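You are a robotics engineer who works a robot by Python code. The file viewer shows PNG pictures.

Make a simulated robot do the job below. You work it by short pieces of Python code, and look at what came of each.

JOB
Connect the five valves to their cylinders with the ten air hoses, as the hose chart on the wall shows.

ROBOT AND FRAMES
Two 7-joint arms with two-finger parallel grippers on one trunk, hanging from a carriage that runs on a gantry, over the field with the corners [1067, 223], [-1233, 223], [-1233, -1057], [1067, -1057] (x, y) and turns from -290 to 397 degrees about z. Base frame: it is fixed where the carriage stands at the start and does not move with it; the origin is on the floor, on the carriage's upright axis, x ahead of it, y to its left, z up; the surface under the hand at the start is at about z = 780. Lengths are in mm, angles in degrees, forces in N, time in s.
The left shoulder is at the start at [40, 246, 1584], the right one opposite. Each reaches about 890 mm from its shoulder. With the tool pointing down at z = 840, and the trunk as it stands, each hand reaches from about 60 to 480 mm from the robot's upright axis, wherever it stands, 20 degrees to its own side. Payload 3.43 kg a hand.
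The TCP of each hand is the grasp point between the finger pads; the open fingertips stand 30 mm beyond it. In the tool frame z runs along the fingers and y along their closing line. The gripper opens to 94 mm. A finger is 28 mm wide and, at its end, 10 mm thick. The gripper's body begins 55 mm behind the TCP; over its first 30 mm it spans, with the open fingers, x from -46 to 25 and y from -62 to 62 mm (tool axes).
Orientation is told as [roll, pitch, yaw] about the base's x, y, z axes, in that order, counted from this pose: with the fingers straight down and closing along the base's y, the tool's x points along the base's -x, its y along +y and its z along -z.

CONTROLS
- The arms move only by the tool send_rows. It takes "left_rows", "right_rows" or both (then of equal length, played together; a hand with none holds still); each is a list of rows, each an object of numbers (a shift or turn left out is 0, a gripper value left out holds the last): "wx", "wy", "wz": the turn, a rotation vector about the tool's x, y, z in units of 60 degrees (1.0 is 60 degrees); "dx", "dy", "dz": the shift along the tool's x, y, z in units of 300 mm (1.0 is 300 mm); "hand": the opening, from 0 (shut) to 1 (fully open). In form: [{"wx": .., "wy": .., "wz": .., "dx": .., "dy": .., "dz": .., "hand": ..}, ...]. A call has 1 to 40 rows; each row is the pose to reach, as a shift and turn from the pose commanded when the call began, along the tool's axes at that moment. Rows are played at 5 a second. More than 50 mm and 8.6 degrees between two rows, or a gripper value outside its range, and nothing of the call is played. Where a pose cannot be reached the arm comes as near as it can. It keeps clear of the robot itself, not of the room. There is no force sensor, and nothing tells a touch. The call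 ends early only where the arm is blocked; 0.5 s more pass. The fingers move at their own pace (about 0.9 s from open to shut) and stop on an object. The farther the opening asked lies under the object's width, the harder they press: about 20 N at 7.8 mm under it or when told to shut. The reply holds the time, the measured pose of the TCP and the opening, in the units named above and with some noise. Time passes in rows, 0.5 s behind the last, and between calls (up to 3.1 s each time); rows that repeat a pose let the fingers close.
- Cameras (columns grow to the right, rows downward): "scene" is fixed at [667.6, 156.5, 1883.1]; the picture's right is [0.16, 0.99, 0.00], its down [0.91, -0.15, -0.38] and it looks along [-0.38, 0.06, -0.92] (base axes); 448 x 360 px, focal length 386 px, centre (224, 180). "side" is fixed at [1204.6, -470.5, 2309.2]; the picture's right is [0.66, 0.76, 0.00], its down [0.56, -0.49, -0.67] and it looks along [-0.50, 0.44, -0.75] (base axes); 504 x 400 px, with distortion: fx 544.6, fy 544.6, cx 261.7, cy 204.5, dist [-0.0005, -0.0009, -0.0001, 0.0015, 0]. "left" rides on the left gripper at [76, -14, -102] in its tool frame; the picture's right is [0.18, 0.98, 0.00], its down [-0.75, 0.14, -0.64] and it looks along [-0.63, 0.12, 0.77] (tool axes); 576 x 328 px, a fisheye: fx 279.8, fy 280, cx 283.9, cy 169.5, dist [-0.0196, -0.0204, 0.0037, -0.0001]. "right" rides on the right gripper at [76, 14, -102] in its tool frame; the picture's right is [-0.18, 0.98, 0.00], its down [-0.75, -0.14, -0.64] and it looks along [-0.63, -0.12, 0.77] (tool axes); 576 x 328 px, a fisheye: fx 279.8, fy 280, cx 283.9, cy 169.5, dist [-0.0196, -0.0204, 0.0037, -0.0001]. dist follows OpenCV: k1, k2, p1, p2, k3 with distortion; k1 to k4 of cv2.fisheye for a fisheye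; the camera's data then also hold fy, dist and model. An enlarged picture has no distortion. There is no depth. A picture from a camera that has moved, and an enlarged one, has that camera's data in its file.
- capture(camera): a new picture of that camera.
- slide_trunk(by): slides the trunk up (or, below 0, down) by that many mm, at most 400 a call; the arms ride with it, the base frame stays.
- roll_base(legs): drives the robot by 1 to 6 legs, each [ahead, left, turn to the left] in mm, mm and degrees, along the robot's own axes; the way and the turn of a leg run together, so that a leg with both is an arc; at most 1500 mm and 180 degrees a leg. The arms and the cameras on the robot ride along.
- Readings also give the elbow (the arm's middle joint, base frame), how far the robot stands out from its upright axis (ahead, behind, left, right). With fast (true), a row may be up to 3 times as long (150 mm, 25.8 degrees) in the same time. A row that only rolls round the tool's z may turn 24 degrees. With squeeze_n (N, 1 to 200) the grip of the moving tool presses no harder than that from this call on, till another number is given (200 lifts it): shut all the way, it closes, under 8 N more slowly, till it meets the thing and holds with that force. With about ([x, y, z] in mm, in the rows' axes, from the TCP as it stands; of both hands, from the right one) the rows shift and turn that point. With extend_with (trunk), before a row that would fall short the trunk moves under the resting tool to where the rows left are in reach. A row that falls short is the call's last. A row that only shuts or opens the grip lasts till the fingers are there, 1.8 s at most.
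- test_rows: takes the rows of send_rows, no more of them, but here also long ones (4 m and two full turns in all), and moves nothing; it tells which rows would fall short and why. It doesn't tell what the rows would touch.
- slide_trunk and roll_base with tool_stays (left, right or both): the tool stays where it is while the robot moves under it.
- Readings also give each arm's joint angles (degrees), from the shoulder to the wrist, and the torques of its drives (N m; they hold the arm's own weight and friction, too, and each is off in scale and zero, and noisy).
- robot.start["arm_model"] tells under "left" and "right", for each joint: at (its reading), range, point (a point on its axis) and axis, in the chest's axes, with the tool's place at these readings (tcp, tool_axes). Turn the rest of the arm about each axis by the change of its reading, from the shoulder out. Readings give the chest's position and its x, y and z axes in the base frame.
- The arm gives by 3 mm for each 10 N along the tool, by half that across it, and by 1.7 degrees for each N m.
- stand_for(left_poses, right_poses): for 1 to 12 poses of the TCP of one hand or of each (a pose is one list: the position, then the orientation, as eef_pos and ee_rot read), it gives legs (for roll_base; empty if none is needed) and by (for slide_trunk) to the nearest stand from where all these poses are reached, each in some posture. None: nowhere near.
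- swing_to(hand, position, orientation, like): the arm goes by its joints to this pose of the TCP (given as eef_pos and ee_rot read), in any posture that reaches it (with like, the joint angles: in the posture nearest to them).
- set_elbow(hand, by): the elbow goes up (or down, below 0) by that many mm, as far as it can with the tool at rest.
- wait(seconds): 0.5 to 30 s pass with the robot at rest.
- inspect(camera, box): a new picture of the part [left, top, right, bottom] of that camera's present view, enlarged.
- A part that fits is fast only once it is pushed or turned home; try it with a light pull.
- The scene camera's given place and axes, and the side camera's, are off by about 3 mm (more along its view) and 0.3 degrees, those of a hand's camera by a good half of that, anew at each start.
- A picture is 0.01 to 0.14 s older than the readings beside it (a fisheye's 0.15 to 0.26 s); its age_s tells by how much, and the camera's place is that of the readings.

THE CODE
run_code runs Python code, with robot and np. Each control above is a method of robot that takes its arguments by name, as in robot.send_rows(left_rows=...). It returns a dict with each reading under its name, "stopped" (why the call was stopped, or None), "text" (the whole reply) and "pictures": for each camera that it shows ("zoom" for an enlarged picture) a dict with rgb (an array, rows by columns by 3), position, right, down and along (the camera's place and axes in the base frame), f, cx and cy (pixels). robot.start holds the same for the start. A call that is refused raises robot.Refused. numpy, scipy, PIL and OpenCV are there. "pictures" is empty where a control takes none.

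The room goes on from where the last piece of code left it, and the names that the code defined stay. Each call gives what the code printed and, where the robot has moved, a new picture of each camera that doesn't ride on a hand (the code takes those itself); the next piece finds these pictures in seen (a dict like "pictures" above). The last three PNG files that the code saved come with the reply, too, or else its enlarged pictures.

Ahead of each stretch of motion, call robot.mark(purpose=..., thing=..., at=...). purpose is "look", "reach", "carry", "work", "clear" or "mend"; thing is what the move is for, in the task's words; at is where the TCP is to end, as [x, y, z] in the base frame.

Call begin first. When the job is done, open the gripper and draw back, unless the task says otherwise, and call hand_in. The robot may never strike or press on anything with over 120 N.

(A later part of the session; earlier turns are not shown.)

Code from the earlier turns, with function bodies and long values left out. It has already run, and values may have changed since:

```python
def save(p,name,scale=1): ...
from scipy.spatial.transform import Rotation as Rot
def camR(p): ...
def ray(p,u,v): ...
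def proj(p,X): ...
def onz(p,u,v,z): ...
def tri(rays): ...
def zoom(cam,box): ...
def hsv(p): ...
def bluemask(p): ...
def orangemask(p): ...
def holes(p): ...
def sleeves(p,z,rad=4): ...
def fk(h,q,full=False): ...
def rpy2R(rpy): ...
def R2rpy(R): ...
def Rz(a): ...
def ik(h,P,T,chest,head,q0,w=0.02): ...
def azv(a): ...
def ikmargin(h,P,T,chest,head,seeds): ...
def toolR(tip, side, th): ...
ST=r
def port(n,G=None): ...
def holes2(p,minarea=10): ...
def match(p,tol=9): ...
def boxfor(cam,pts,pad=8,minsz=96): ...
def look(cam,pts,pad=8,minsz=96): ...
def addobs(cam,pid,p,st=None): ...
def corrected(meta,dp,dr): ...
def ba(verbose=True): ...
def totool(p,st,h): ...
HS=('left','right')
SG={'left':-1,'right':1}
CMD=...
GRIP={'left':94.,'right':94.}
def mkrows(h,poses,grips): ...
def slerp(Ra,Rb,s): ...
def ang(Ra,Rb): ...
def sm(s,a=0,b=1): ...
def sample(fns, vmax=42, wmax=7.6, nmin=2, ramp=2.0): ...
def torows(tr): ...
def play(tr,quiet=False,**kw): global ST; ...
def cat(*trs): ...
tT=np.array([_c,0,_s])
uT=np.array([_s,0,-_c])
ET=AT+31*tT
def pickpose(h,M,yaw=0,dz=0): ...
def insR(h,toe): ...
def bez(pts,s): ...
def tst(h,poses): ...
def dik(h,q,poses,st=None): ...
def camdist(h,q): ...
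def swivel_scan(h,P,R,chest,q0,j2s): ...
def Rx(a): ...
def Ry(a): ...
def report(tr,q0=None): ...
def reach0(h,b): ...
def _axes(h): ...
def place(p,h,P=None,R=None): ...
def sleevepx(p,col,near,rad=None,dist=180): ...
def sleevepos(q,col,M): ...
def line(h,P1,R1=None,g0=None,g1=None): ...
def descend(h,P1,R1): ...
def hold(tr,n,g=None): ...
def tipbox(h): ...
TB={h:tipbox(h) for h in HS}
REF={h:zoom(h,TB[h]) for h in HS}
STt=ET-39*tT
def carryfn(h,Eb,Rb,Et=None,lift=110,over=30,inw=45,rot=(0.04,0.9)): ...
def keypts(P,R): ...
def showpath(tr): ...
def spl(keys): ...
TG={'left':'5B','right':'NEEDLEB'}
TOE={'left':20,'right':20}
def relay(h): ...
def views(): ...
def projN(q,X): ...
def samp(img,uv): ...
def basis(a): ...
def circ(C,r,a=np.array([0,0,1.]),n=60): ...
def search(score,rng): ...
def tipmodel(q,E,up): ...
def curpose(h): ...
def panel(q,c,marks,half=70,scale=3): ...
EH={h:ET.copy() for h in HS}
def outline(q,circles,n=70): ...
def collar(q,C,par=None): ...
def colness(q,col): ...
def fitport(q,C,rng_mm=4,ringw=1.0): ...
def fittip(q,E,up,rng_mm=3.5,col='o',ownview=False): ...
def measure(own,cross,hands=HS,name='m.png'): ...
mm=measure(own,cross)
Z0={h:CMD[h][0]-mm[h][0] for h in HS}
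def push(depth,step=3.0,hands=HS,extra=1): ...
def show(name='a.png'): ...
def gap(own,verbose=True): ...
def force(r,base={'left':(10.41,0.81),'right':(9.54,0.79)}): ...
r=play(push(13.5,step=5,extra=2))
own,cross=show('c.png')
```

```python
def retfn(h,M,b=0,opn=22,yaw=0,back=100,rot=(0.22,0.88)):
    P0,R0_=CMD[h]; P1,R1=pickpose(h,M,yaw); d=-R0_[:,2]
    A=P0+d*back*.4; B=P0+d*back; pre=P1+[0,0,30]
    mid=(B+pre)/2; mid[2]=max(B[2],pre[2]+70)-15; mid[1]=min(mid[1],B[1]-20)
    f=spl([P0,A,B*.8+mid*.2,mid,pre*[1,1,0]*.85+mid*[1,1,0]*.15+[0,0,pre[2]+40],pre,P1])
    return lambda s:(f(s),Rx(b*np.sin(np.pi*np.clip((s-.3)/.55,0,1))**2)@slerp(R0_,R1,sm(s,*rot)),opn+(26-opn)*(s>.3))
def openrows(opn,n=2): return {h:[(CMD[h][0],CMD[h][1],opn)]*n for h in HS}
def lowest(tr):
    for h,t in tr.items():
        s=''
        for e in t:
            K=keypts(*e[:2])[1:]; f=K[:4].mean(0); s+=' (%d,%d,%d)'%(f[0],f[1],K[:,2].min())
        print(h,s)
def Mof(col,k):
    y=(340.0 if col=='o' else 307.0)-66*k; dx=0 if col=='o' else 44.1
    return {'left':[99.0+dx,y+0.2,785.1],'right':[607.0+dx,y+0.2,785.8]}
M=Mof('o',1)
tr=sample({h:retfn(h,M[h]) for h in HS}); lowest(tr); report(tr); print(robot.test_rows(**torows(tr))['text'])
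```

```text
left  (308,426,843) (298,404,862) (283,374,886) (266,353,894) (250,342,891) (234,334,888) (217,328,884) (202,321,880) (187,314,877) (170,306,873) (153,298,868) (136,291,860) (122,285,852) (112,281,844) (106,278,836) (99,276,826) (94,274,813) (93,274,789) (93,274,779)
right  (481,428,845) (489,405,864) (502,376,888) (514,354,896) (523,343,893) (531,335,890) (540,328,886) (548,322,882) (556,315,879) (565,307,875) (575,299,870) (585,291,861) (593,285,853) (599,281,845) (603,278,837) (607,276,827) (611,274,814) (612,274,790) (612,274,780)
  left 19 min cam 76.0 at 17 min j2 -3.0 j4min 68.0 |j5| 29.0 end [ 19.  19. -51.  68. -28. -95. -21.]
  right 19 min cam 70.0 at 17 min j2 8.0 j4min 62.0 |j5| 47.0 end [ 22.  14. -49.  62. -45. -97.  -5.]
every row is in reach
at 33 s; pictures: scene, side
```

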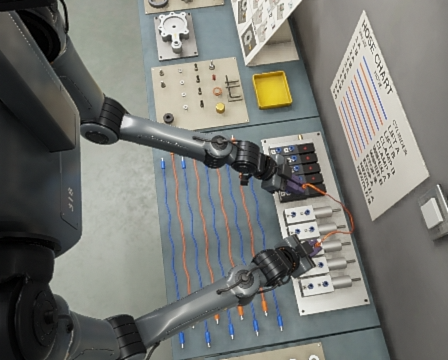

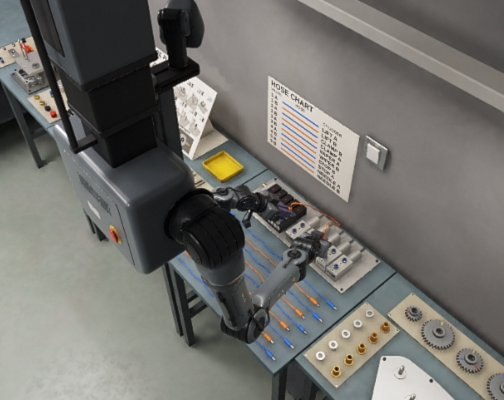

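```python
def release(opn=22,back=65):
    robot.mark(purpose='clear',thing='the seated plugs',at=[float(v) for v in CMD['left'][0]-CMD['left'][1][:,2]*back])
    tr=sample({h:line(h,CMD[h][0]-CMD[h][1][:,2]*back) for h in HS},vmax=30,ramp=1.5)
    return play(cat(openrows(opn,1),tr))
def seatpics(name='a.png',names=None):
    ims=[]
    for h in HS:
        C=port((names or TG)[h]); p=look(h,[C+[0,0,8]],minsz=96); q=place(p,h,*curpose(h)); k=q['f']/((C-q['position'])@q['along'])
        ims.append(panel(q,projN(q,[C+[0,0,8]])[0],[],half=int(26*k)))
    save(np.hstack(ims),name,1.2)
def top(name='b.png'): save(zoom('scene',[215,125,385,330]),name,2.2)
r=release(); seatpics(); top()
```

```text
["left joints allow a turn about the tool's z of: [290.0, -30.0]", "right joints allow a turn about the tool's z of: [60.0, -280.0]"]
left err [0.2 1.7 0.5] [-0.14  0.19  0.05] w 21.8 q [-8.5, -0.5, -15.6, 93.4, -2.2, -35.6, -4.0]
right err [ 0.4 -0.2 -1.6] [-0.07 -0.09  0.02] w 21.6 q [-7.4, 11.5, -18.2, 95.5, -6.5, -34.4, 10.2]
at 35 s; pictures: scene, side, a.png, b.png
```

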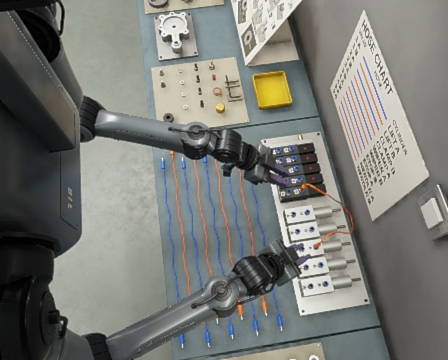

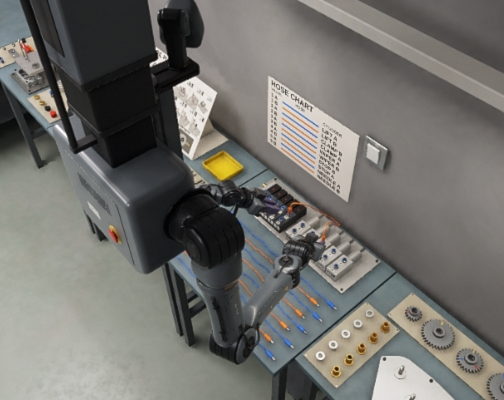

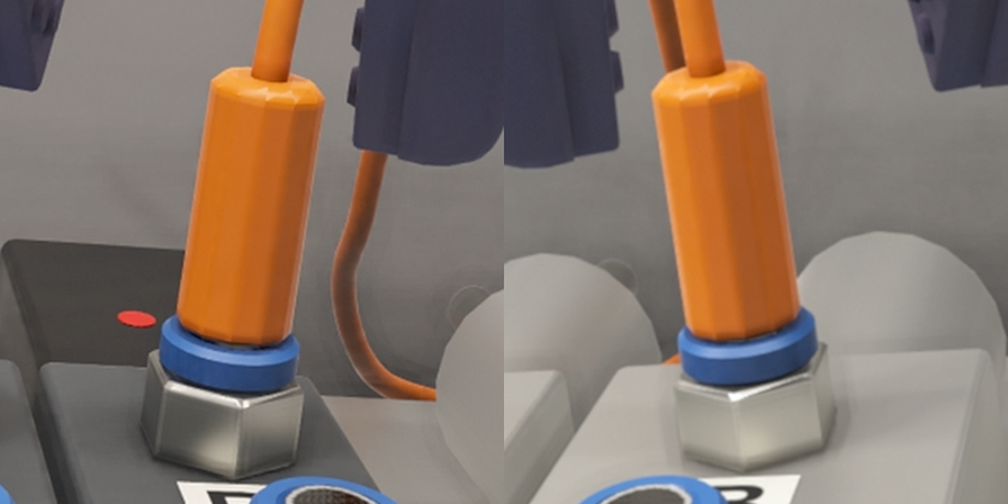

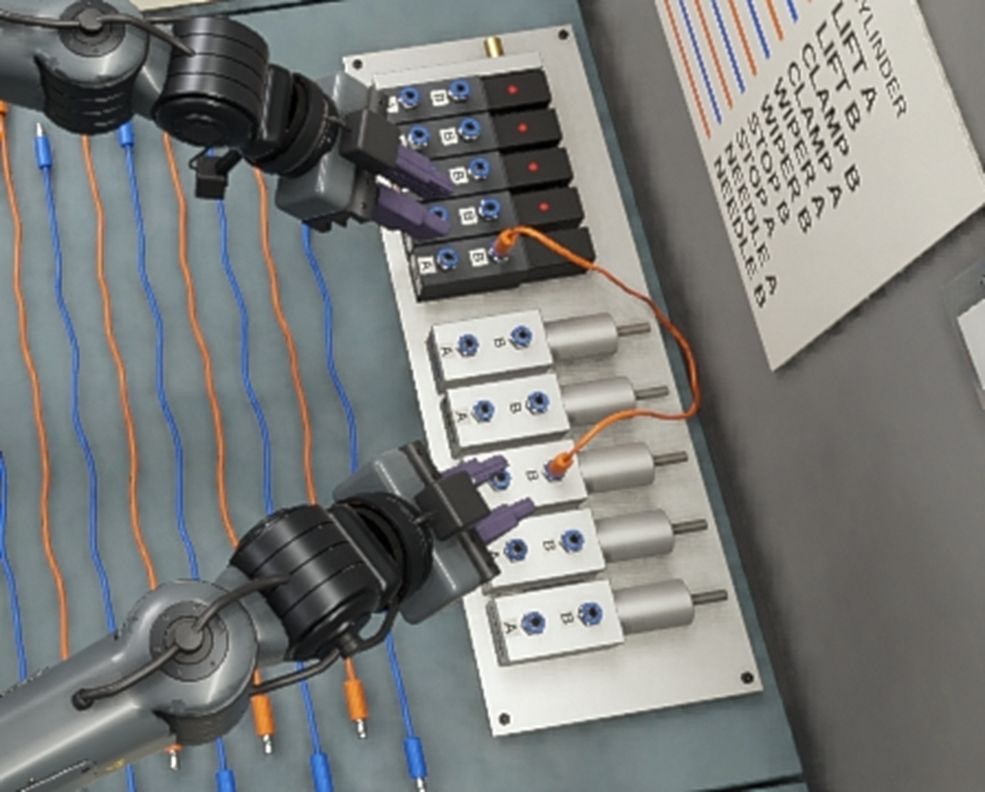

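```python
def retfn(h,M,b=0,yaw=0,rot=(0.05,0.8),lift=0):
    P0,R0_=CMD[h]; P1,R1=pickpose(h,M,yaw); d=-R0_[:,2]
    pre=P1+[0,0,28]
    c=[P0,P0+d*70+[0,0,lift],np.array([pre[0]*.8+P0[0]*.2,pre[1],max(P0[2],pre[2]+60)+lift]),pre+[0,0,25],pre]
    g0=GRIP[h]
    return lambda s:(bez(c,s),Rx(b*np.sin(np.pi*s)**2)@slerp(R0_,R1,sm(s,*rot)),26.)
def reachtraj(M,b=0,yaw={'left':0,'right':0},rot=(0.05,0.95),lift=0):
    fn={}
    for h in HS:
        f=retfn(h,M[h],b,yaw[h],rot,lift); fn[h]=f
    tr=sample(fn,ramp=1.2)
    for h in HS:
        P1,R1=pickpose(h,M[h],yaw[h]); tr[h]+=[(P1+[0,0,dz],R1,26.) for dz in (15,5,0)]
    return tr
def grasp(tr,what):
    robot.mark(purpose='reach',thing=what,at=[float(v) for v in tr['left'][-1][0]])
    r=play(cat(tr,hold(tr,1),hold(tr,1,0)))
    global REF
    REF={h:zoom(h,TB[h]) for h in HS}; save(np.hstack([REF[h]['rgb'] for h in HS]),'a.png',0.9)
    return r
HC='o'; M=Mof('o',1)
tr=reachtraj(M); lowest(tr); report(tr); t_=robot.test_rows(**torows(tr))['text']; print(t_)
if 'every row' in t_: r=grasp(tr,'second orange hose, both ends'); print([r[h+'_joint torques'] for h in HS])
```

```text
left  (285,375,886) (263,351,892) (246,339,891) (231,329,887) (218,321,883) (205,313,879) (192,307,875) (180,301,872) (168,296,868) (157,291,863) (146,287,856) (135,283,850) (125,280,844) (115,278,837) (106,276,830) (96,274,820) (93,274,807) (93,274,794) (93,274,784) (93,274,779)
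right  (501,376,888) (514,353,894) (524,340,892) (532,330,889) (539,321,885) (547,314,881) (554,307,877) (560,302,873) (567,296,869) (574,292,864) (580,287,858) (587,284,851) (593,280,845) (599,278,838) (604,276,831) (610,274,821) (612,274,808) (612,274,795) (612,274,785) (612,274,780)
  left 20 min cam 74.0 at 16 min j2 0.0 j4min 68.0 |j5| 30.0 end [ 19.  19. -51.  68. -29. -95. -20.]
  right 20 min cam 68.0 at 16 min j2 13.0 j4min 62.0 |j5| 47.0 end [ 22.  14. -49.  62. -44. -97.  -5.]
every row is in reach
["left joints allow a turn about the tool's z of: [220.0, -310.0]", "right joints allow a turn about the tool's z of: [290.0, -210.0]"]
left err [-1.4  0.   0.9] [-0.15  0.3  -0.07] w 10.3 q [19.6, 18.9, -50.7, 67.5, -28.7, -95.1, -20.4]
right err [ 1.   0.  -0.2] [ 0.08 -0.   -0.14] w 10.8 q [19.8, 15.8, -52.4, 66.6, -23.7, -96.9, -22.5]
[[13.24, 0.57, 4.98, 7.41, 0.21, -0.77, 0.0], [13.59, -0.15, 4.39, 6.45, 0.28, -0.6, 0.04]]
at 41 s; pictures: scene, side, a.png
```

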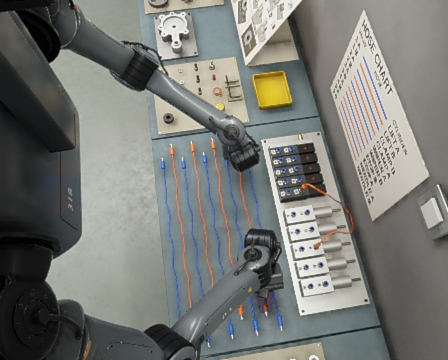

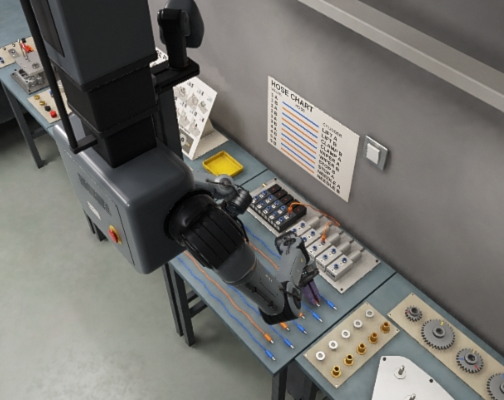

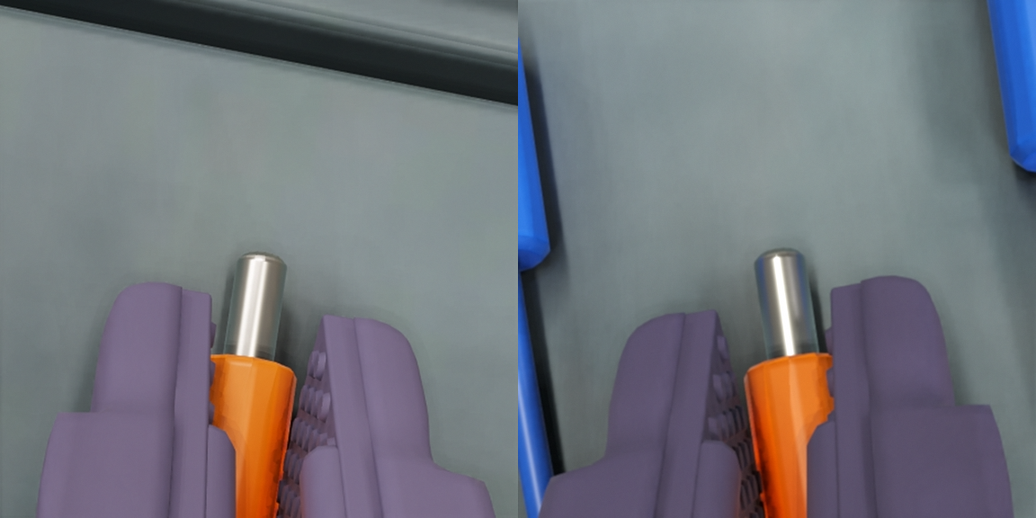

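```python
POFF={'left':np.array([-0.7,-0.2,0.4]),'right':np.array([-2.2,-0.15,0.3])}
UOFF={'left':-1.7,'right':-0.6}
def inhand():
    for h in HS:
        q=place(REF[h],h); E=ET+UOFF[h]*uT; u,s,_=fittip(q,E,-tT,col=HC,ownview=True); o,d=ray(q,*u)
        EH[h]=o+d*((E-o)@uT)/(d@uT); print(h,'in hand (t,u,y)',np.array([(EH[h]-ET)@a for a in(tT,uT,[0,1,0])]).round(2),round(s,2))
def carry2(h,zt=1060,yb=512,zlow=945,zc=918,hover=4.5,rot=(0.05,0.56),dxb=0):
    Pa,Ra=CMD[h]; Rb=insR(h,TOE[h]); St=EH[h]-39*tT; Sa=Pa+Ra@St; T=port(TG[h])+POFF[h]; Sb=T+[0,0,39+hover]; i=-SG[h]
    dx=Sb[0]-Sa[0]; x1=Sa[0]+i*10; x2=Sa[0]+i*max(36,abs(dx)*.3); x3=Sa[0]+i*max(66,abs(dx)*.7); x4=Sa[0]+i*max(80,abs(dx))+dxb*i
    ym=Sa[1]+(400-Sa[1])*.45
    keys=[Sa,[x1,Sa[1],850],[x2,Sa[1]+(400-Sa[1])*.12,930],[x3,ym,zt-45],[x4,400,zt],[x4,yb-30,zt-8],[x4,yb,(zt+zlow)/2],[x4*.5+Sb[0]*.5,yb-12,zlow],[Sb[0],Sb[1]+10,zc],Sb]
    f=spl(keys)
    def g(s):
        R=slerp(Ra,Rb,sm(s,*rot)); return f(s)-R@St,R,None
    return g
def plan_carry(**kw):
    tr=sample({h:carry2(h,**kw) for h in HS},vmax=40,ramp=2.5)
    d=[np.linalg.norm((a[0]+a[1]@STt)-(b[0]+b[1]@STt)) for a,b in zip(tr['left'],tr['right'])]
    an=[np.degrees(np.arccos(np.clip(-(a[1]@tT)[0],-1,1))) for a in tr['left']]
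    print('span',np.round(d).astype(int).tolist()); print('turn',np.round(an).astype(int).tolist())
    report(tr); t_=robot.test_rows(**torows(tr))['text']; print(t_); return tr,'every row' in t_
def do_carry(tr,what):
    global own,cross,mm
    robot.mark(purpose='carry',thing=what,at=[float(v) for v in tr['left'][-1][0]])
    r=play(tr); global BASE
    BASE={h:(r[h+'_joint torques'][3],r[h+'_joint torques'][5]) for h in HS}
    top('b.png'); own,cross=views(); mm=measure(own,cross)
TG={'left':'3B','right':'WIPERB'}; TOE={'left':25,'right':25}
inhand(); tr,ok=plan_carry(zt=1050)
if ok: do_carry(tr,'orange hose to valve 3 B and WIPER B')
```

```text
left in hand (t,u,y) [-1.16 -1.7   0.13] 0.87
right in hand (t,u,y) [-0.55 -0.6  -0.09] 0.94
span [481, 476, 462, 445, 428, 412, 395, 377, 357, 339, 324, 309, 293, 279, 271, 271, 271, 271, 271, 276, 282, 285, 285, 285]
turn [0, 0, 4, 10, 17, 23, 29, 36, 42, 48, 55, 61, 67, 73, 79, 84, 89, 90, 90, 90, 90, 90, 90, 90]
  left 24 min cam 69.0 at 4 min j2 -23.0 j4min 70.0 |j5| 31.0 end [  1. -19.  19.  81. -24. -39. -29.]
  right 24 min cam 67.0 at 4 min j2 -23.0 j4min 69.0 |j5| 29.0 end [  2. -17.  24.  82. -29. -40. -28.]
right hand would fall short: row 14, 15, 16, 17, 18, 19, 20, 21, 22, 23, 24 (row 14: the arm would meet the robot's body; short by 15.0 mm and 6.0 degrees; another posture of the arm reaches the last pose; with extend_with the robot looks for a place from which the rows are in reach)
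at 41 s; pictures: scene, side
```

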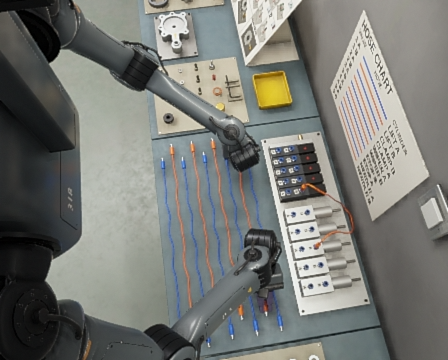

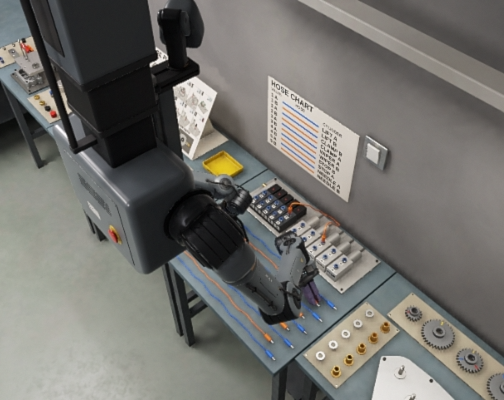

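```python
def turnR(h,Ra,Rb,a,b):
    # a: share of raising the plug (about y), b: share of the roll about the plug's own axis
    ta=Ra@tT; Rr=Rot.align_vectors([[0,0,-1.]],[ta])[0].as_rotvec()
    roll=Rot.from_matrix(Ra.T@Rot.from_rotvec(Rr).as_matrix().T@Rb).as_rotvec()
    return Rot.from_rotvec(Rr*a).as_matrix()@Ra@Rot.from_rotvec(roll*b).as_matrix()
def carry2(h,zt=1060,yb=512,zlow=945,zc=918,hover=4.5,ra=(0.08,0.58),rb=(0.02,0.4),dxb=0):
    Pa,Ra=CMD[h]; Rb=insR(h,TOE[h]); St=EH[h]-39*tT; Sa=Pa+Ra@St; T=port(TG[h])+POFF[h]; Sb=T+[0,0,39+hover]; i=-SG[h]
    dx=(Sb[0]-Sa[0])*i; x1=Sa[0]+i*10; x2=Sa[0]+i*max(30,dx*.3); x3=Sa[0]+i*max(50,dx*.7); x4=Sa[0]+i*max(55,dx)+dxb*i
    ym=Sa[1]+(400-Sa[1])*.45
    keys=[Sa,[x1,Sa[1],850],[x2,Sa[1]+(400-Sa[1])*.12,930],[x3,ym,zt-45],[x4,400,zt],[x4,yb-30,zt-8],[x4,yb,(zt+zlow)/2],[x4*.5+Sb[0]*.5,yb-12,zlow],[Sb[0],Sb[1]+10,zc],Sb]
    f=spl(keys)
    def g(s):
        R=turnR(h,Ra,Rb,sm(s,*ra),sm(s,*rb)); return f(s)-R@St,R,None
    return g
for ra,rb in (((0.08,0.58),(0.02,0.45)),((0.12,0.6),(0.02,0.4)),((0.15,0.66),(0.0,0.35))):
    print(ra,rb); tr,ok=plan_carry(zt=1050,ra=ra,rb=rb)
```

```text
(0.08, 0.58) (0.02, 0.45)
span [481, 475, 463, 450, 437, 424, 412, 398, 384, 368, 353, 340, 325, 309, 294, 286, 286, 285, 285, 285, 285, 285, 285, 285, 285]
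turn [0, 0, 1, 4, 9, 13, 18, 24, 29, 35, 40, 46, 53, 59, 66, 73, 80, 87, 90, 90, 90, 90, 90, 90, 90]
  left 25 min cam 71.0 at 3 min j2 19.0 j4min 70.0 |j5| 31.0 end [  6.  20. -29.  82. -11. -27.  23.]
  right 25 min cam 68.0 at 3 min j2 16.0 j4min 69.0 |j5| 36.0 end [  3.  18. -20.  83. -17. -26.  19.]
every row is in reach
(0.12, 0.6) (0.02, 0.4)
span [481, 475, 463, 452, 438, 425, 413, 399, 384, 368, 352, 338, 322, 305, 291, 286, 286, 285, 285, 285, 285, 285, 285, 285, 285]
turn [0, 0, 0, 1, 3, 7, 11, 15, 21, 26, 32, 39, 46, 53, 61, 68, 76, 83, 90, 90, 90, 90, 90, 90, 90]
  left 25 min cam 69.0 at 4 min j2 19.0 j4min 70.0 |j5| 30.0 end [ 14.  29. -45.  83.  -6. -25.  37.]
  right 25 min cam 65.0 at 4 min j2 16.0 j4min 69.0 |j5| 31.0 end [ 10.  29. -37.  83. -10. -23.  34.]
right hand would fall short: row 5, 6, 7, 8, 9, 10, 11, 12 (row 5: the arm would meet the robot's body; short by 9.0 mm and 3.0 degrees; another posture of the arm reaches the last pose; with extend_with the robot looks for a place from which the rows are in reach)
(0.15, 0.66) (0.0, 0.35)
span [481, 475, 467, 459, 449, 436, 423, 410, 394, 376, 356, 339, 320, 302, 290, 286, 286, 286, 286, 285, 285, 285, 285, 285, 285, 285]
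turn [0, 0, 0, 0, 0, 1, 3, 6, 10, 15, 21, 28, 35, 42, 50, 57, 64, 72, 79, 86, 90, 90, 90, 90, 90, 90]
  left 26 min cam 72.0 at 4 min j2 20.0 j4min 70.0 |j5| 29.0 end [  9.  24. -36.  82.  -9. -26.  30.]
  right 26 min cam 68.0 at 5 min j2 16.0 j4min 69.0 |j5| 32.0 end [  5.  22. -25.  83. -15. -25.  24.]
left hand would fall short: row 7, 8, 9, 10, 11, 12 (row 7: joint 3, 5 at its end (1 is at the shoulder); short by 19.0 mm and 8.0 degrees; another posture of the arm reaches the last pose; with extend_with the robot looks for a place from which the rows are in reach)
right hand would fall short: row 5, 6, 7, 8, 9, 10, 11, 12, 13, 14, 20 (row 5: the arm would meet the robot's body; short by 9.0 mm and 4.0 degrees; another posture of the arm reaches the last pose; with extend_with the robot looks for a place from which the rows are in reach)
at 41 s; pictures: scene, side
```

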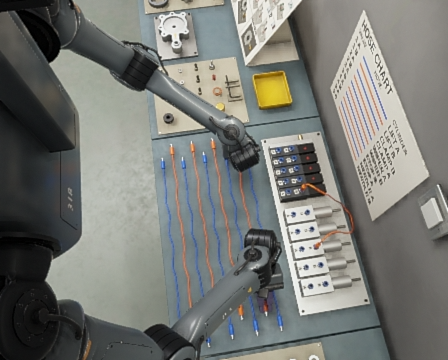

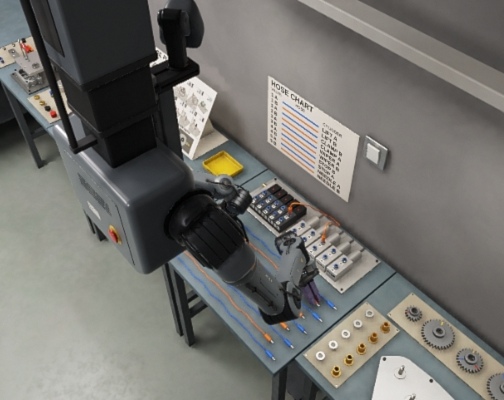

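```python
tr,ok=plan_carry(zt=1050,ra=(0.08,0.58),rb=(0.02,0.45))
if ok: do_carry(tr,'orange hose to valve 3 B and WIPER B')
```

```text
span [481, 475, 463, 450, 437, 424, 412, 398, 384, 368, 353, 340, 325, 309, 294, 286, 286, 285, 285, 285, 285, 285, 285, 285, 285]
turn [0, 0, 1, 4, 9, 13, 18, 24, 29, 35, 40, 46, 53, 59, 66, 73, 80, 87, 90, 90, 90, 90, 90, 90, 90]
  left 25 min cam 71.0 at 3 min j2 19.0 j4min 70.0 |j5| 31.0 end [  6.  20. -29.  82. -11. -27.  23.]
  right 25 min cam 68.0 at 3 min j2 16.0 j4min 69.0 |j5| 36.0 end [  3.  18. -20.  83. -17. -26.  19.]
every row is in reach
["left joints allow a turn about the tool's z of: [280.0, -60.0]", "right joints allow a turn about the tool's z of: [30.0, -280.0]"]
left err [-0.3 -0.1 -0.4] [-0.01  0.22  0.13] w 10.3 q [1.6, 9.2, -14.4, 81.9, -16.3, -29.5, 8.3]
right err [ 0.  -0.  -1.9] [ 0.05 -0.12 -0.05] w 10.8 q [-0.4, -2.4, 5.7, 81.6, -25.7, -33.2, -7.9]
left tip-port [-1.17 -0.89  3.78] | tip in tool (t,u,y) [-1.33 -0.87  0.09] port [ 0.16 -0.07  1.3 ] res [-1.33 -1.48] scores [0.88 1.51 0.95 0.5 ]
right tip-port [0.04 0.89 4.13] | tip in tool (t,u,y) [-0.49 -0.93 -0.2 ] port [-2.28 -0.7   0.61] res [1.02 1.09] scores [0.88 1.73 0.9  0.69]
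at 48 s; pictures: scene, side, b.png, m.png
```

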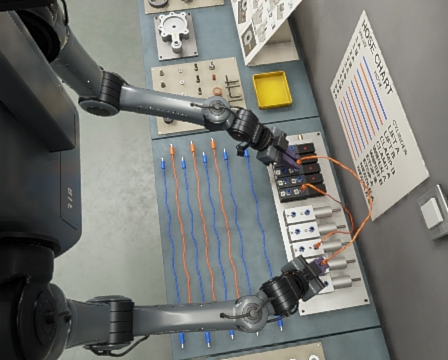

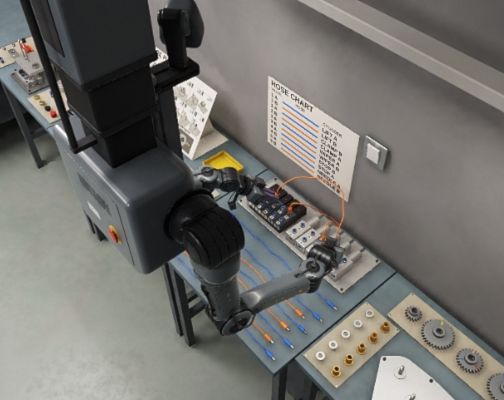

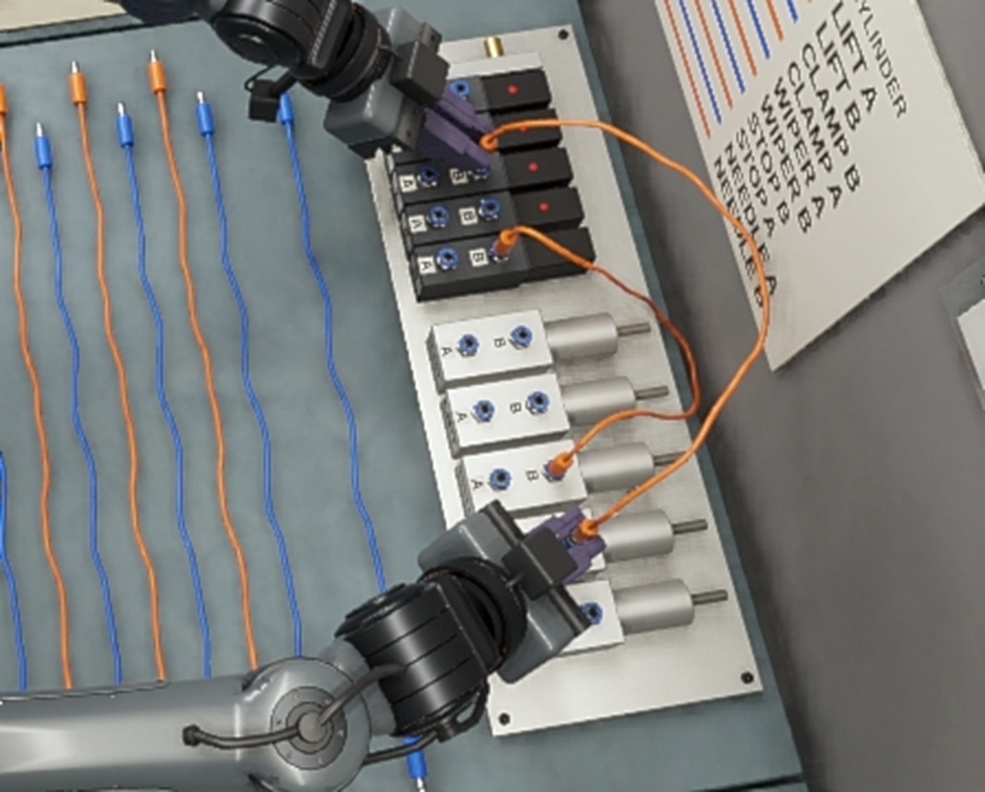

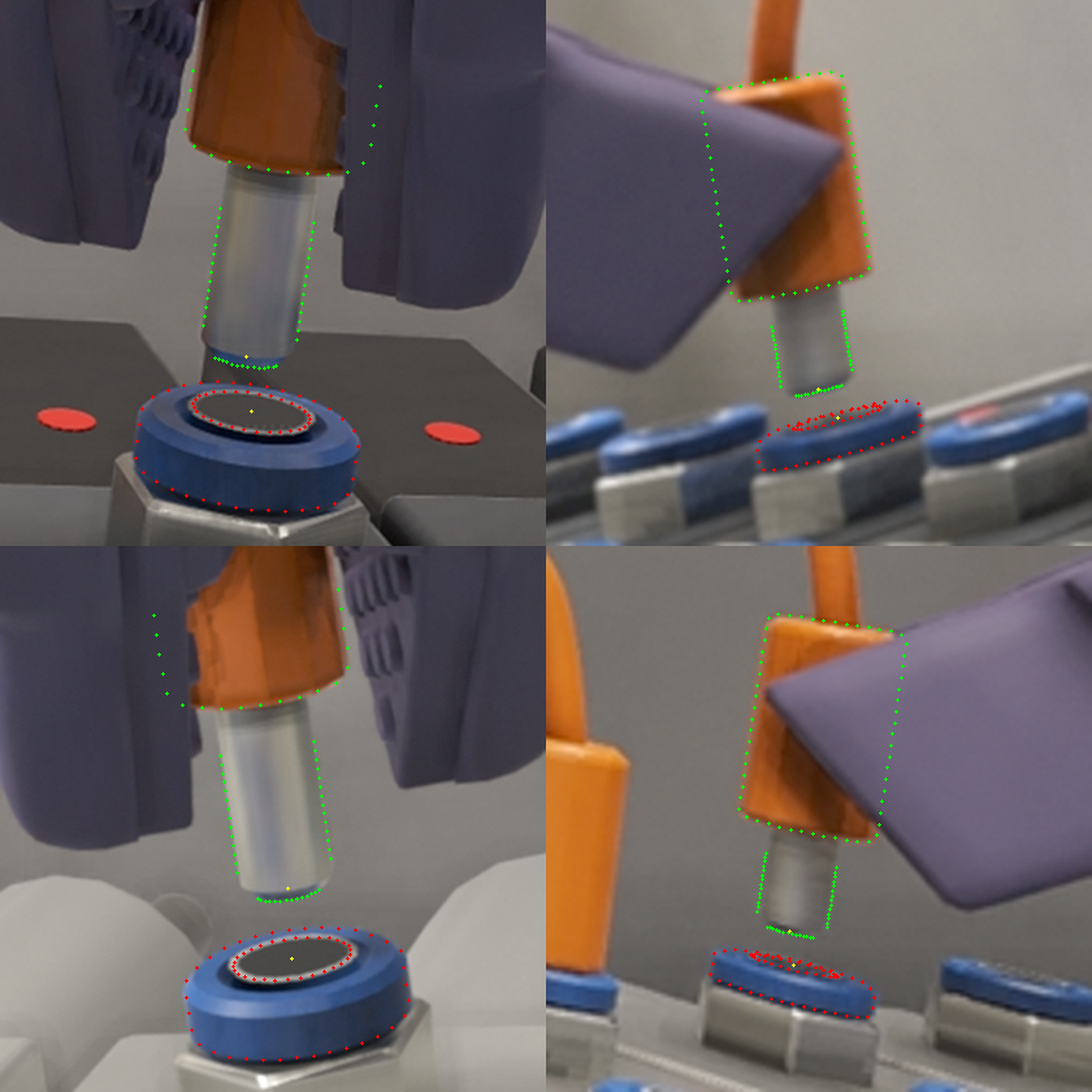

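```python
def force(r): return {h:(round((BASE[h][0]-r[h+'_joint torques'][3])/.52,1),round((BASE[h][1]-r[h+'_joint torques'][5])/.172,1)) for h in HS}
def show(name='a.png'):
    own,cross=views(); rows=[]
    for h in HS:
        o=HS[1-HS.index(h)]; C=port(TG[h]); row=[]
        q=place(own[h],h,*curpose(h)); E=CMD[h][0]+CMD[h][1]@EH[h]; k=q['f']/((E-q['position'])@q['along']); row.append(panel(q,projN(q,[E+[0,0,13]])[0],[],half=int(14*k)))
        q=place(cross[h],o,*curpose(o)); k=q['f']/((C-q['position'])@q['along']); row.append(panel(q,projN(q,[C+[0,0,4]])[0],[],half=int(34*k)))
        rows.append(np.hstack(row))
    save(np.vstack(rows),name,1.0); return own,cross
def insert(depth=22):
    global Z0,own,cross
    Z0={h:CMD[h][0]-mm[h][0] for h in HS}
    robot.mark(purpose='work',thing='push the plugs home in %s and %s'%(nice(TG['left']),nice(TG['right'])),at=[float(v) for v in Z0['left']-[0,0,13]])
    tr={h:[(Z0[h]-[0,0,d],CMD[h][1],None) for d in (-min(3,mm[h][0][2]),-1.5,0.5,3.5,7,11,15,18.5,depth-1,depth,depth)] for h in HS}
    r=play(tr); print(force(r)); own,cross=show(); return gap(own)
def nice(n): return ('valve ' if n[0].isdigit() else '')+n[:-1]+' '+n[-1]
g=insert()
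```

```text
["left joints allow a turn about the tool's z of: [280.0, -70.0]", "right joints allow a turn about the tool's z of: [30.0, -280.0]"]
left err [ 0.1 -0.3  7.5] [ 1.19 -0.28  0.11] w 10.3 q [2.2, 8.7, -15.1, 77.6, -14.8, -24.8, 6.7]
right err [ 0.8 -0.4  7.1] [1.05 0.35 0.35] w 10.8 q [0.0, -2.0, 5.6, 77.6, -25.0, -28.7, -9.3]
{'left': (13.9, 10.5), 'right': (15.0, 11.9)}
left gap -0.08 slip in grip 0.24 scores 0.48 0.34
right gap -0.17 slip in grip 0.16 scores 0.55 0.50
at 50 s; pictures: scene, side, a.png
```

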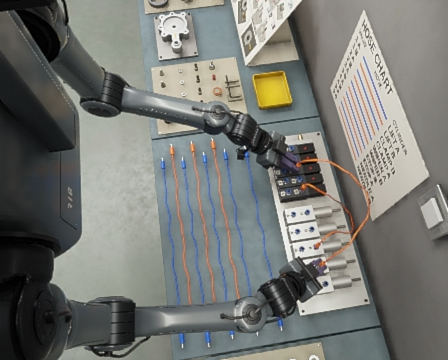

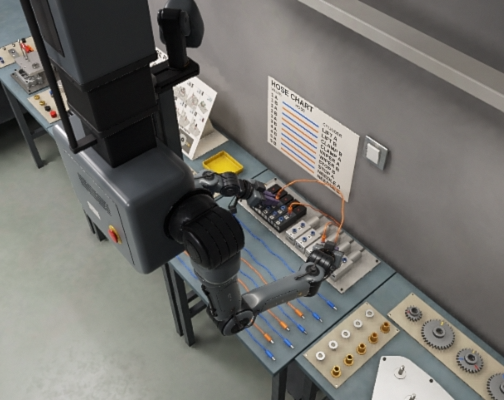

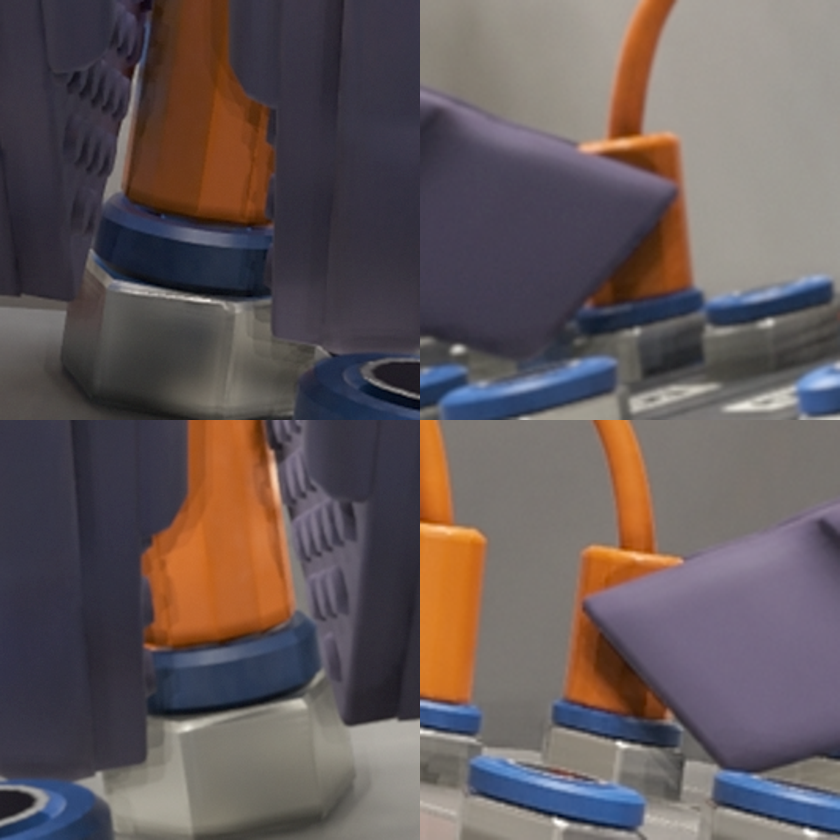

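```python
def release(opn={'left':21,'right':21},back=65):
    P1={h:Z0[h]-[0,0,14.5] for h in HS}
    robot.mark(purpose='clear',thing='the seated plugs',at=[float(v) for v in P1['left']-CMD['left'][1][:,2]*back])
    tr={}
    for h in HS:
        R=CMD[h][1]; tr[h]=[(P1[h],R,None),(P1[h],R,opn[h])]+[(P1[h]-R[:,2]*back*s,R,opn[h]) for s in (0.1,0.4,0.8,1)]
    return play(tr)
def find_reach(M,opts=None):
    for kw in opts or [dict(),dict(b=10),dict(b=18),dict(b=10,rot=(0,0.75)),dict(b=-10),dict(b=25),dict(rot=(0.2,1.0))]:
        tr=reachtraj(M,**kw); t_=robot.test_rows(**torows(tr))['text']; print(kw,t_[:260])
        if 'every row' in t_: report(tr); return tr
r=release(); seatpics('c.png'); top()
HC='o'; tr=find_reach(Mof('o',2))
if tr: r=grasp(tr,'third orange hose, both ends')
```

```text
["left joints allow a turn about the tool's z of: [270.0, -70.0]", "right joints allow a turn about the tool's z of: [30.0, -270.0]"]
left err [ 1.5  0.1 -0.3] [-0.18  0.08  0.1 ] w 20.7 q [-6.7, 12.6, -12.1, 94.3, -18.6, -32.6, 11.3]
right err [ 1.5  0.8 -0.4] [-0.27 -0.13  0.2 ] w 20.7 q [-8.5, -1.2, 8.3, 94.1, -31.4, -36.4, -3.0]
{} every row is in reach
  left 19 min cam 62.0 at 15 min j2 14.0 j4min 72.0 |j5| 65.0 end [  13.   19.  -43.   72.  -63. -100.   11.]
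  right 19 min cam 63.0 at 15 min j2 -1.0 j4min 76.0 |j5| 39.0 end [  12.   18.  -49.   76.  -38. -102.   -8.]
["left joints allow a turn about the tool's z of: [250.0, -90.0]", "right joints allow a turn about the tool's z of: [90.0, -260.0]"]
left err [0.  1.7 1.4] [ 0.15  0.   -0.03] w 10.8 q [59.2, 6.5, -131.6, 66.6, -78.8, -25.5, 79.4]
right err [ 1.6  1.  -0.3] [ 0.08  0.2  -0.04] w 10.7 q [59.4, 1.0, -133.9, 64.2, -79.1, -21.0, 82.4]
at 60 s; pictures: scene, side, c.png, b.png, a.png
```

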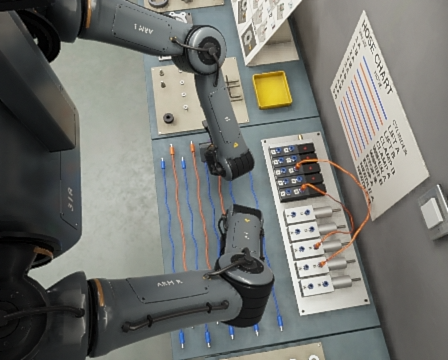

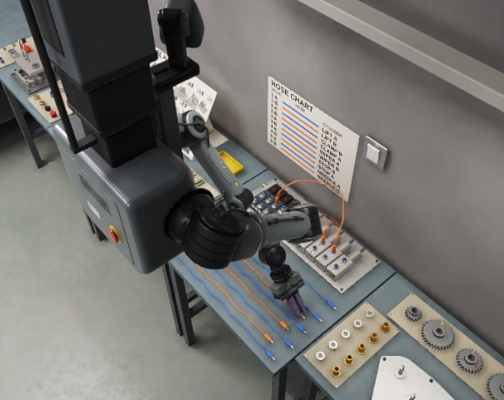

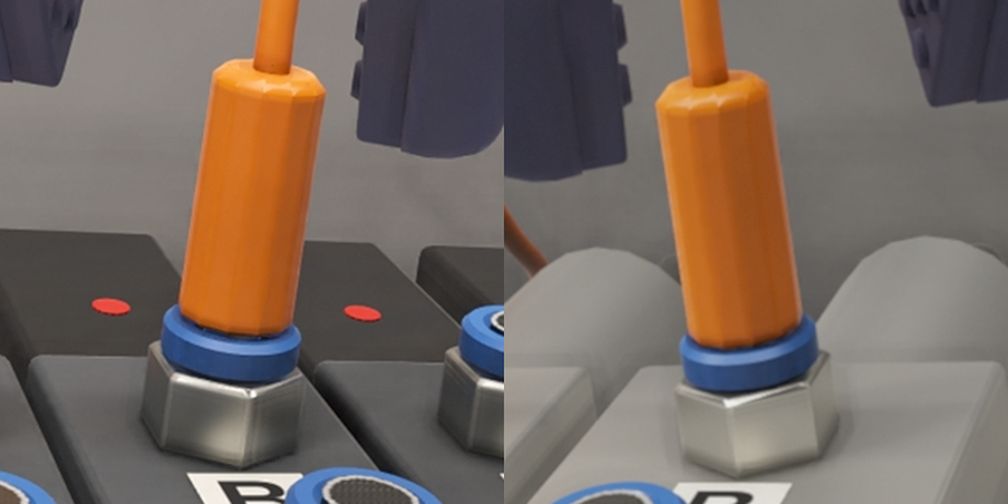

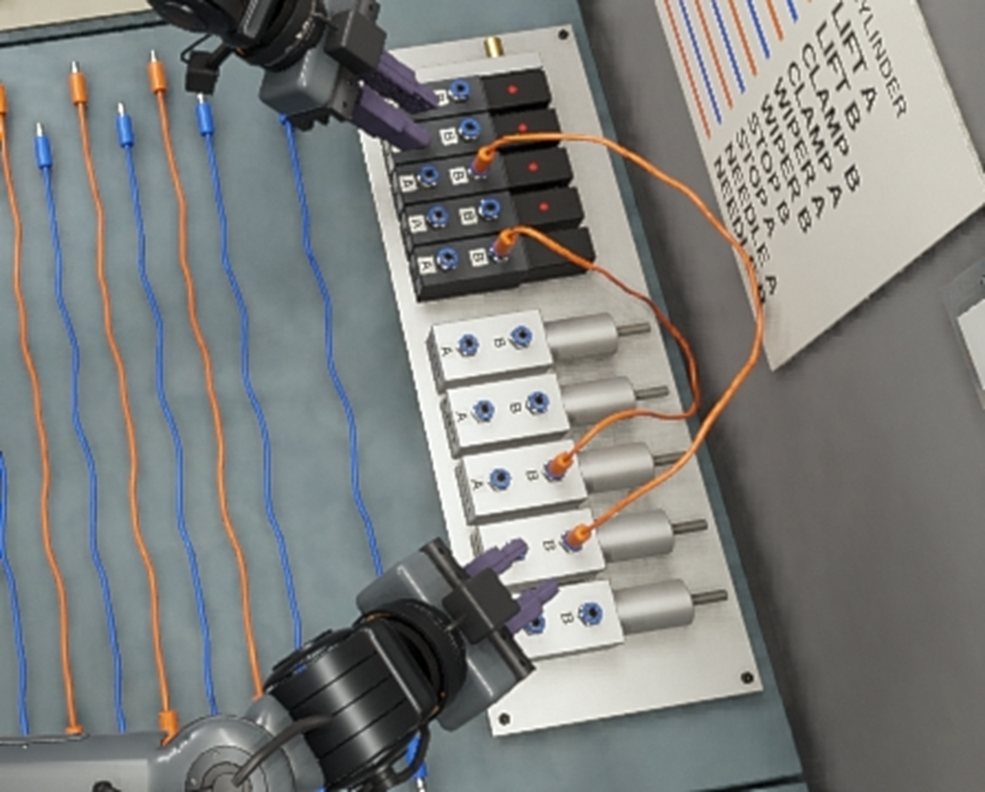

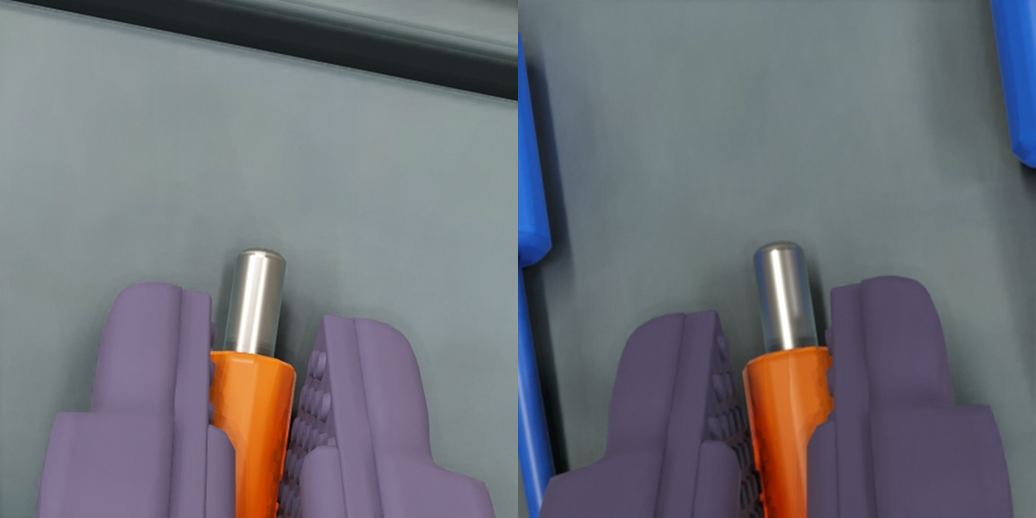

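```python
print([ST[h+'_elbow'] for h in HS], ST['chest position'])
TG={'left':'4B','right':'STOPA'}; TOE={'left':22,'right':25}
UOFF={'left':-1.1,'right':-0.8}
inhand()
for ra,rb in (((0.08,0.58),(0.02,0.45)),((0.04,0.54),(0.04,0.54)),((0.02,0.45),(0.08,0.58))):
    print(ra,rb); tr,ok=plan_carry(zt=1050,ra=ra,rb=rb,yb=495,zlow=965,zc=935)
```

```text
[[105.7, 184.4, 1240.3], [598.3, 189.9, 1239.1]] [371.3, -132.4, 1429.7]
left in hand (t,u,y) [-0.9  -1.1  -0.04] 0.86
right in hand (t,u,y) [ 0.27 -0.8  -0.12] 0.89
(0.08, 0.58) (0.02, 0.45)
span [481, 475, 462, 448, 431, 415, 400, 383, 365, 346, 329, 314, 299, 282, 268, 263, 263, 262, 262, 275, 290, 300, 304, 304, 304]
turn [0, 0, 1, 5, 9, 14, 19, 24, 30, 35, 41, 47, 54, 61, 68, 75, 83, 90, 90, 90, 90, 90, 90, 90, 90]
  left 25 min cam 173.0 at 2 min j2 7.0 j4min 69.0 |j5| 84.0 end [  73.   19. -145.   81.   16.  -38.  115.]
  right 25 min cam 174.0 at 2 min j2 1.0 j4min 66.0 |j5| 84.0 end [  72.   37. -147.   89.   29.  -28.   97.]
every row is in reach
(0.04, 0.54) (0.04, 0.54)
span [481, 475, 462, 448, 431, 415, 400, 383, 364, 345, 328, 314, 299, 283, 269, 263, 263, 262, 262, 276, 290, 301, 304, 304, 304]
turn [0, 0, 5, 11, 17, 23, 29, 34, 40, 46, 52, 58, 64, 70, 76, 82, 88, 90, 90, 90, 90, 90, 90, 90, 90]
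  left 25 min cam 173.0 at 2 min j2 7.0 j4min 69.0 |j5| 84.0 end [  58.   30. -118.   82.   13.  -34.   90.]
  right 25 min cam 172.0 at 12 min j2 1.0 j4min 66.0 |j5| 84.0 end [  58.   46. -122.   89.   21.  -24.   82.]
every row is in reach
(0.02, 0.45) (0.08, 0.58)
span [481, 475, 464, 453, 440, 425, 411, 397, 381, 364, 346, 328, 314, 297, 279, 264, 263, 262, 262, 275, 290, 300, 304, 304, 304]
turn [0, 2, 9, 16, 23, 30, 37, 44, 51, 57, 63, 70, 75, 81, 86, 90, 90, 90, 90, 90, 90, 90, 90, 90, 90]
  left 25 min cam 173.0 at 8 min j2 7.0 j4min 69.0 |j5| 82.0 end [  55.   31. -113.   82.   12.  -33.   86.]
  right 25 min cam 174.0 at 9 min j2 1.0 j4min 66.0 |j5| 82.0 end [  55.   48. -118.   90.   19.  -23.   80.]
every row is in reach
at 60 s; pictures: scene, side
```

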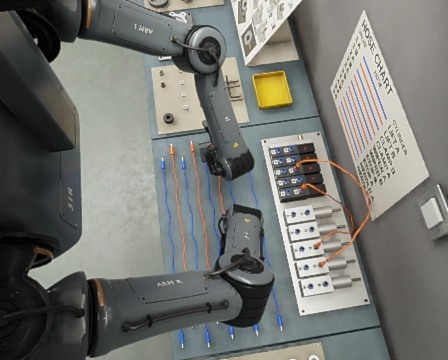

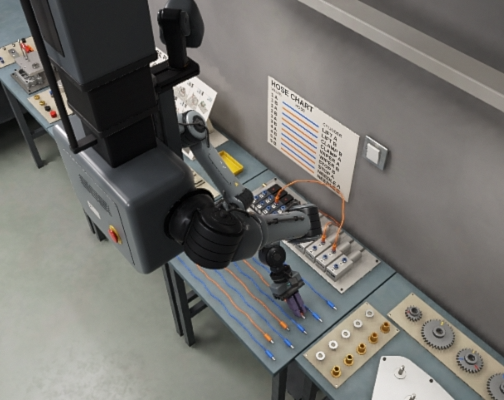

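```python
POFF={'left':np.array([-0.2,-0.1,0.8]),'right':np.array([-2.2,-0.4,0.5])}
tr,ok=plan_carry(zt=1050,ra=(0.03,0.5),rb=(0.05,0.55),yb=495,zlow=965,zc=935)
if ok: do_carry(tr,'orange hose to valve 4 B and STOP A')
```

```text
span [481, 475, 463, 450, 435, 419, 405, 389, 372, 353, 336, 320, 306, 289, 273, 263, 262, 262, 262, 275, 290, 300, 303, 303, 303]
turn [0, 1, 7, 13, 20, 26, 32, 38, 45, 51, 57, 63, 69, 75, 80, 86, 90, 90, 90, 90, 90, 90, 90, 90, 90]
  left 25 min cam 171.0 at 11 min j2 7.0 j4min 69.0 |j5| 82.0 end [  56.   31. -115.   82.   12.  -34.   88.]
  right 25 min cam 171.0 at 11 min j2 1.0 j4min 66.0 |j5| 83.0 end [  57.   47. -121.   90.   20.  -23.   81.]
every row is in reach
["left joints allow a turn about the tool's z of: [290.0, -190.0]", "right joints allow a turn about the tool's z of: [190.0, -270.0]"]
left err [ 0.3 -0.7 -0.6] [ 0.07  0.18 -0.07] w 10.8 q [57.7, 30.1, -116.9, 81.7, 12.5, -34.1, 89.1]
right err [ 0.5 -0.2 -1.6] [-0.08  0.17  0.23] w 10.7 q [57.4, 46.8, -121.0, 89.1, 20.3, -22.8, 81.4]
left tip-port [ 0.14 -0.91  4.62] | tip in tool (t,u,y) [-0.77 -1.15  0.01] port [-0.37  0.87  0.55] res [-1.81 -1.77] scores [0.86 1.67 0.98 0.5 ]
right tip-port [ 0.51 -0.03  4.6 ] | tip in tool (t,u,y) [ 0.62 -2.   -0.24] port [-3.11  0.77  0.05] res [0.59 0.8 ] scores [0.71 1.78 0.99 0.71]
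at 66 s; pictures: scene, side, b.png, m.png
```

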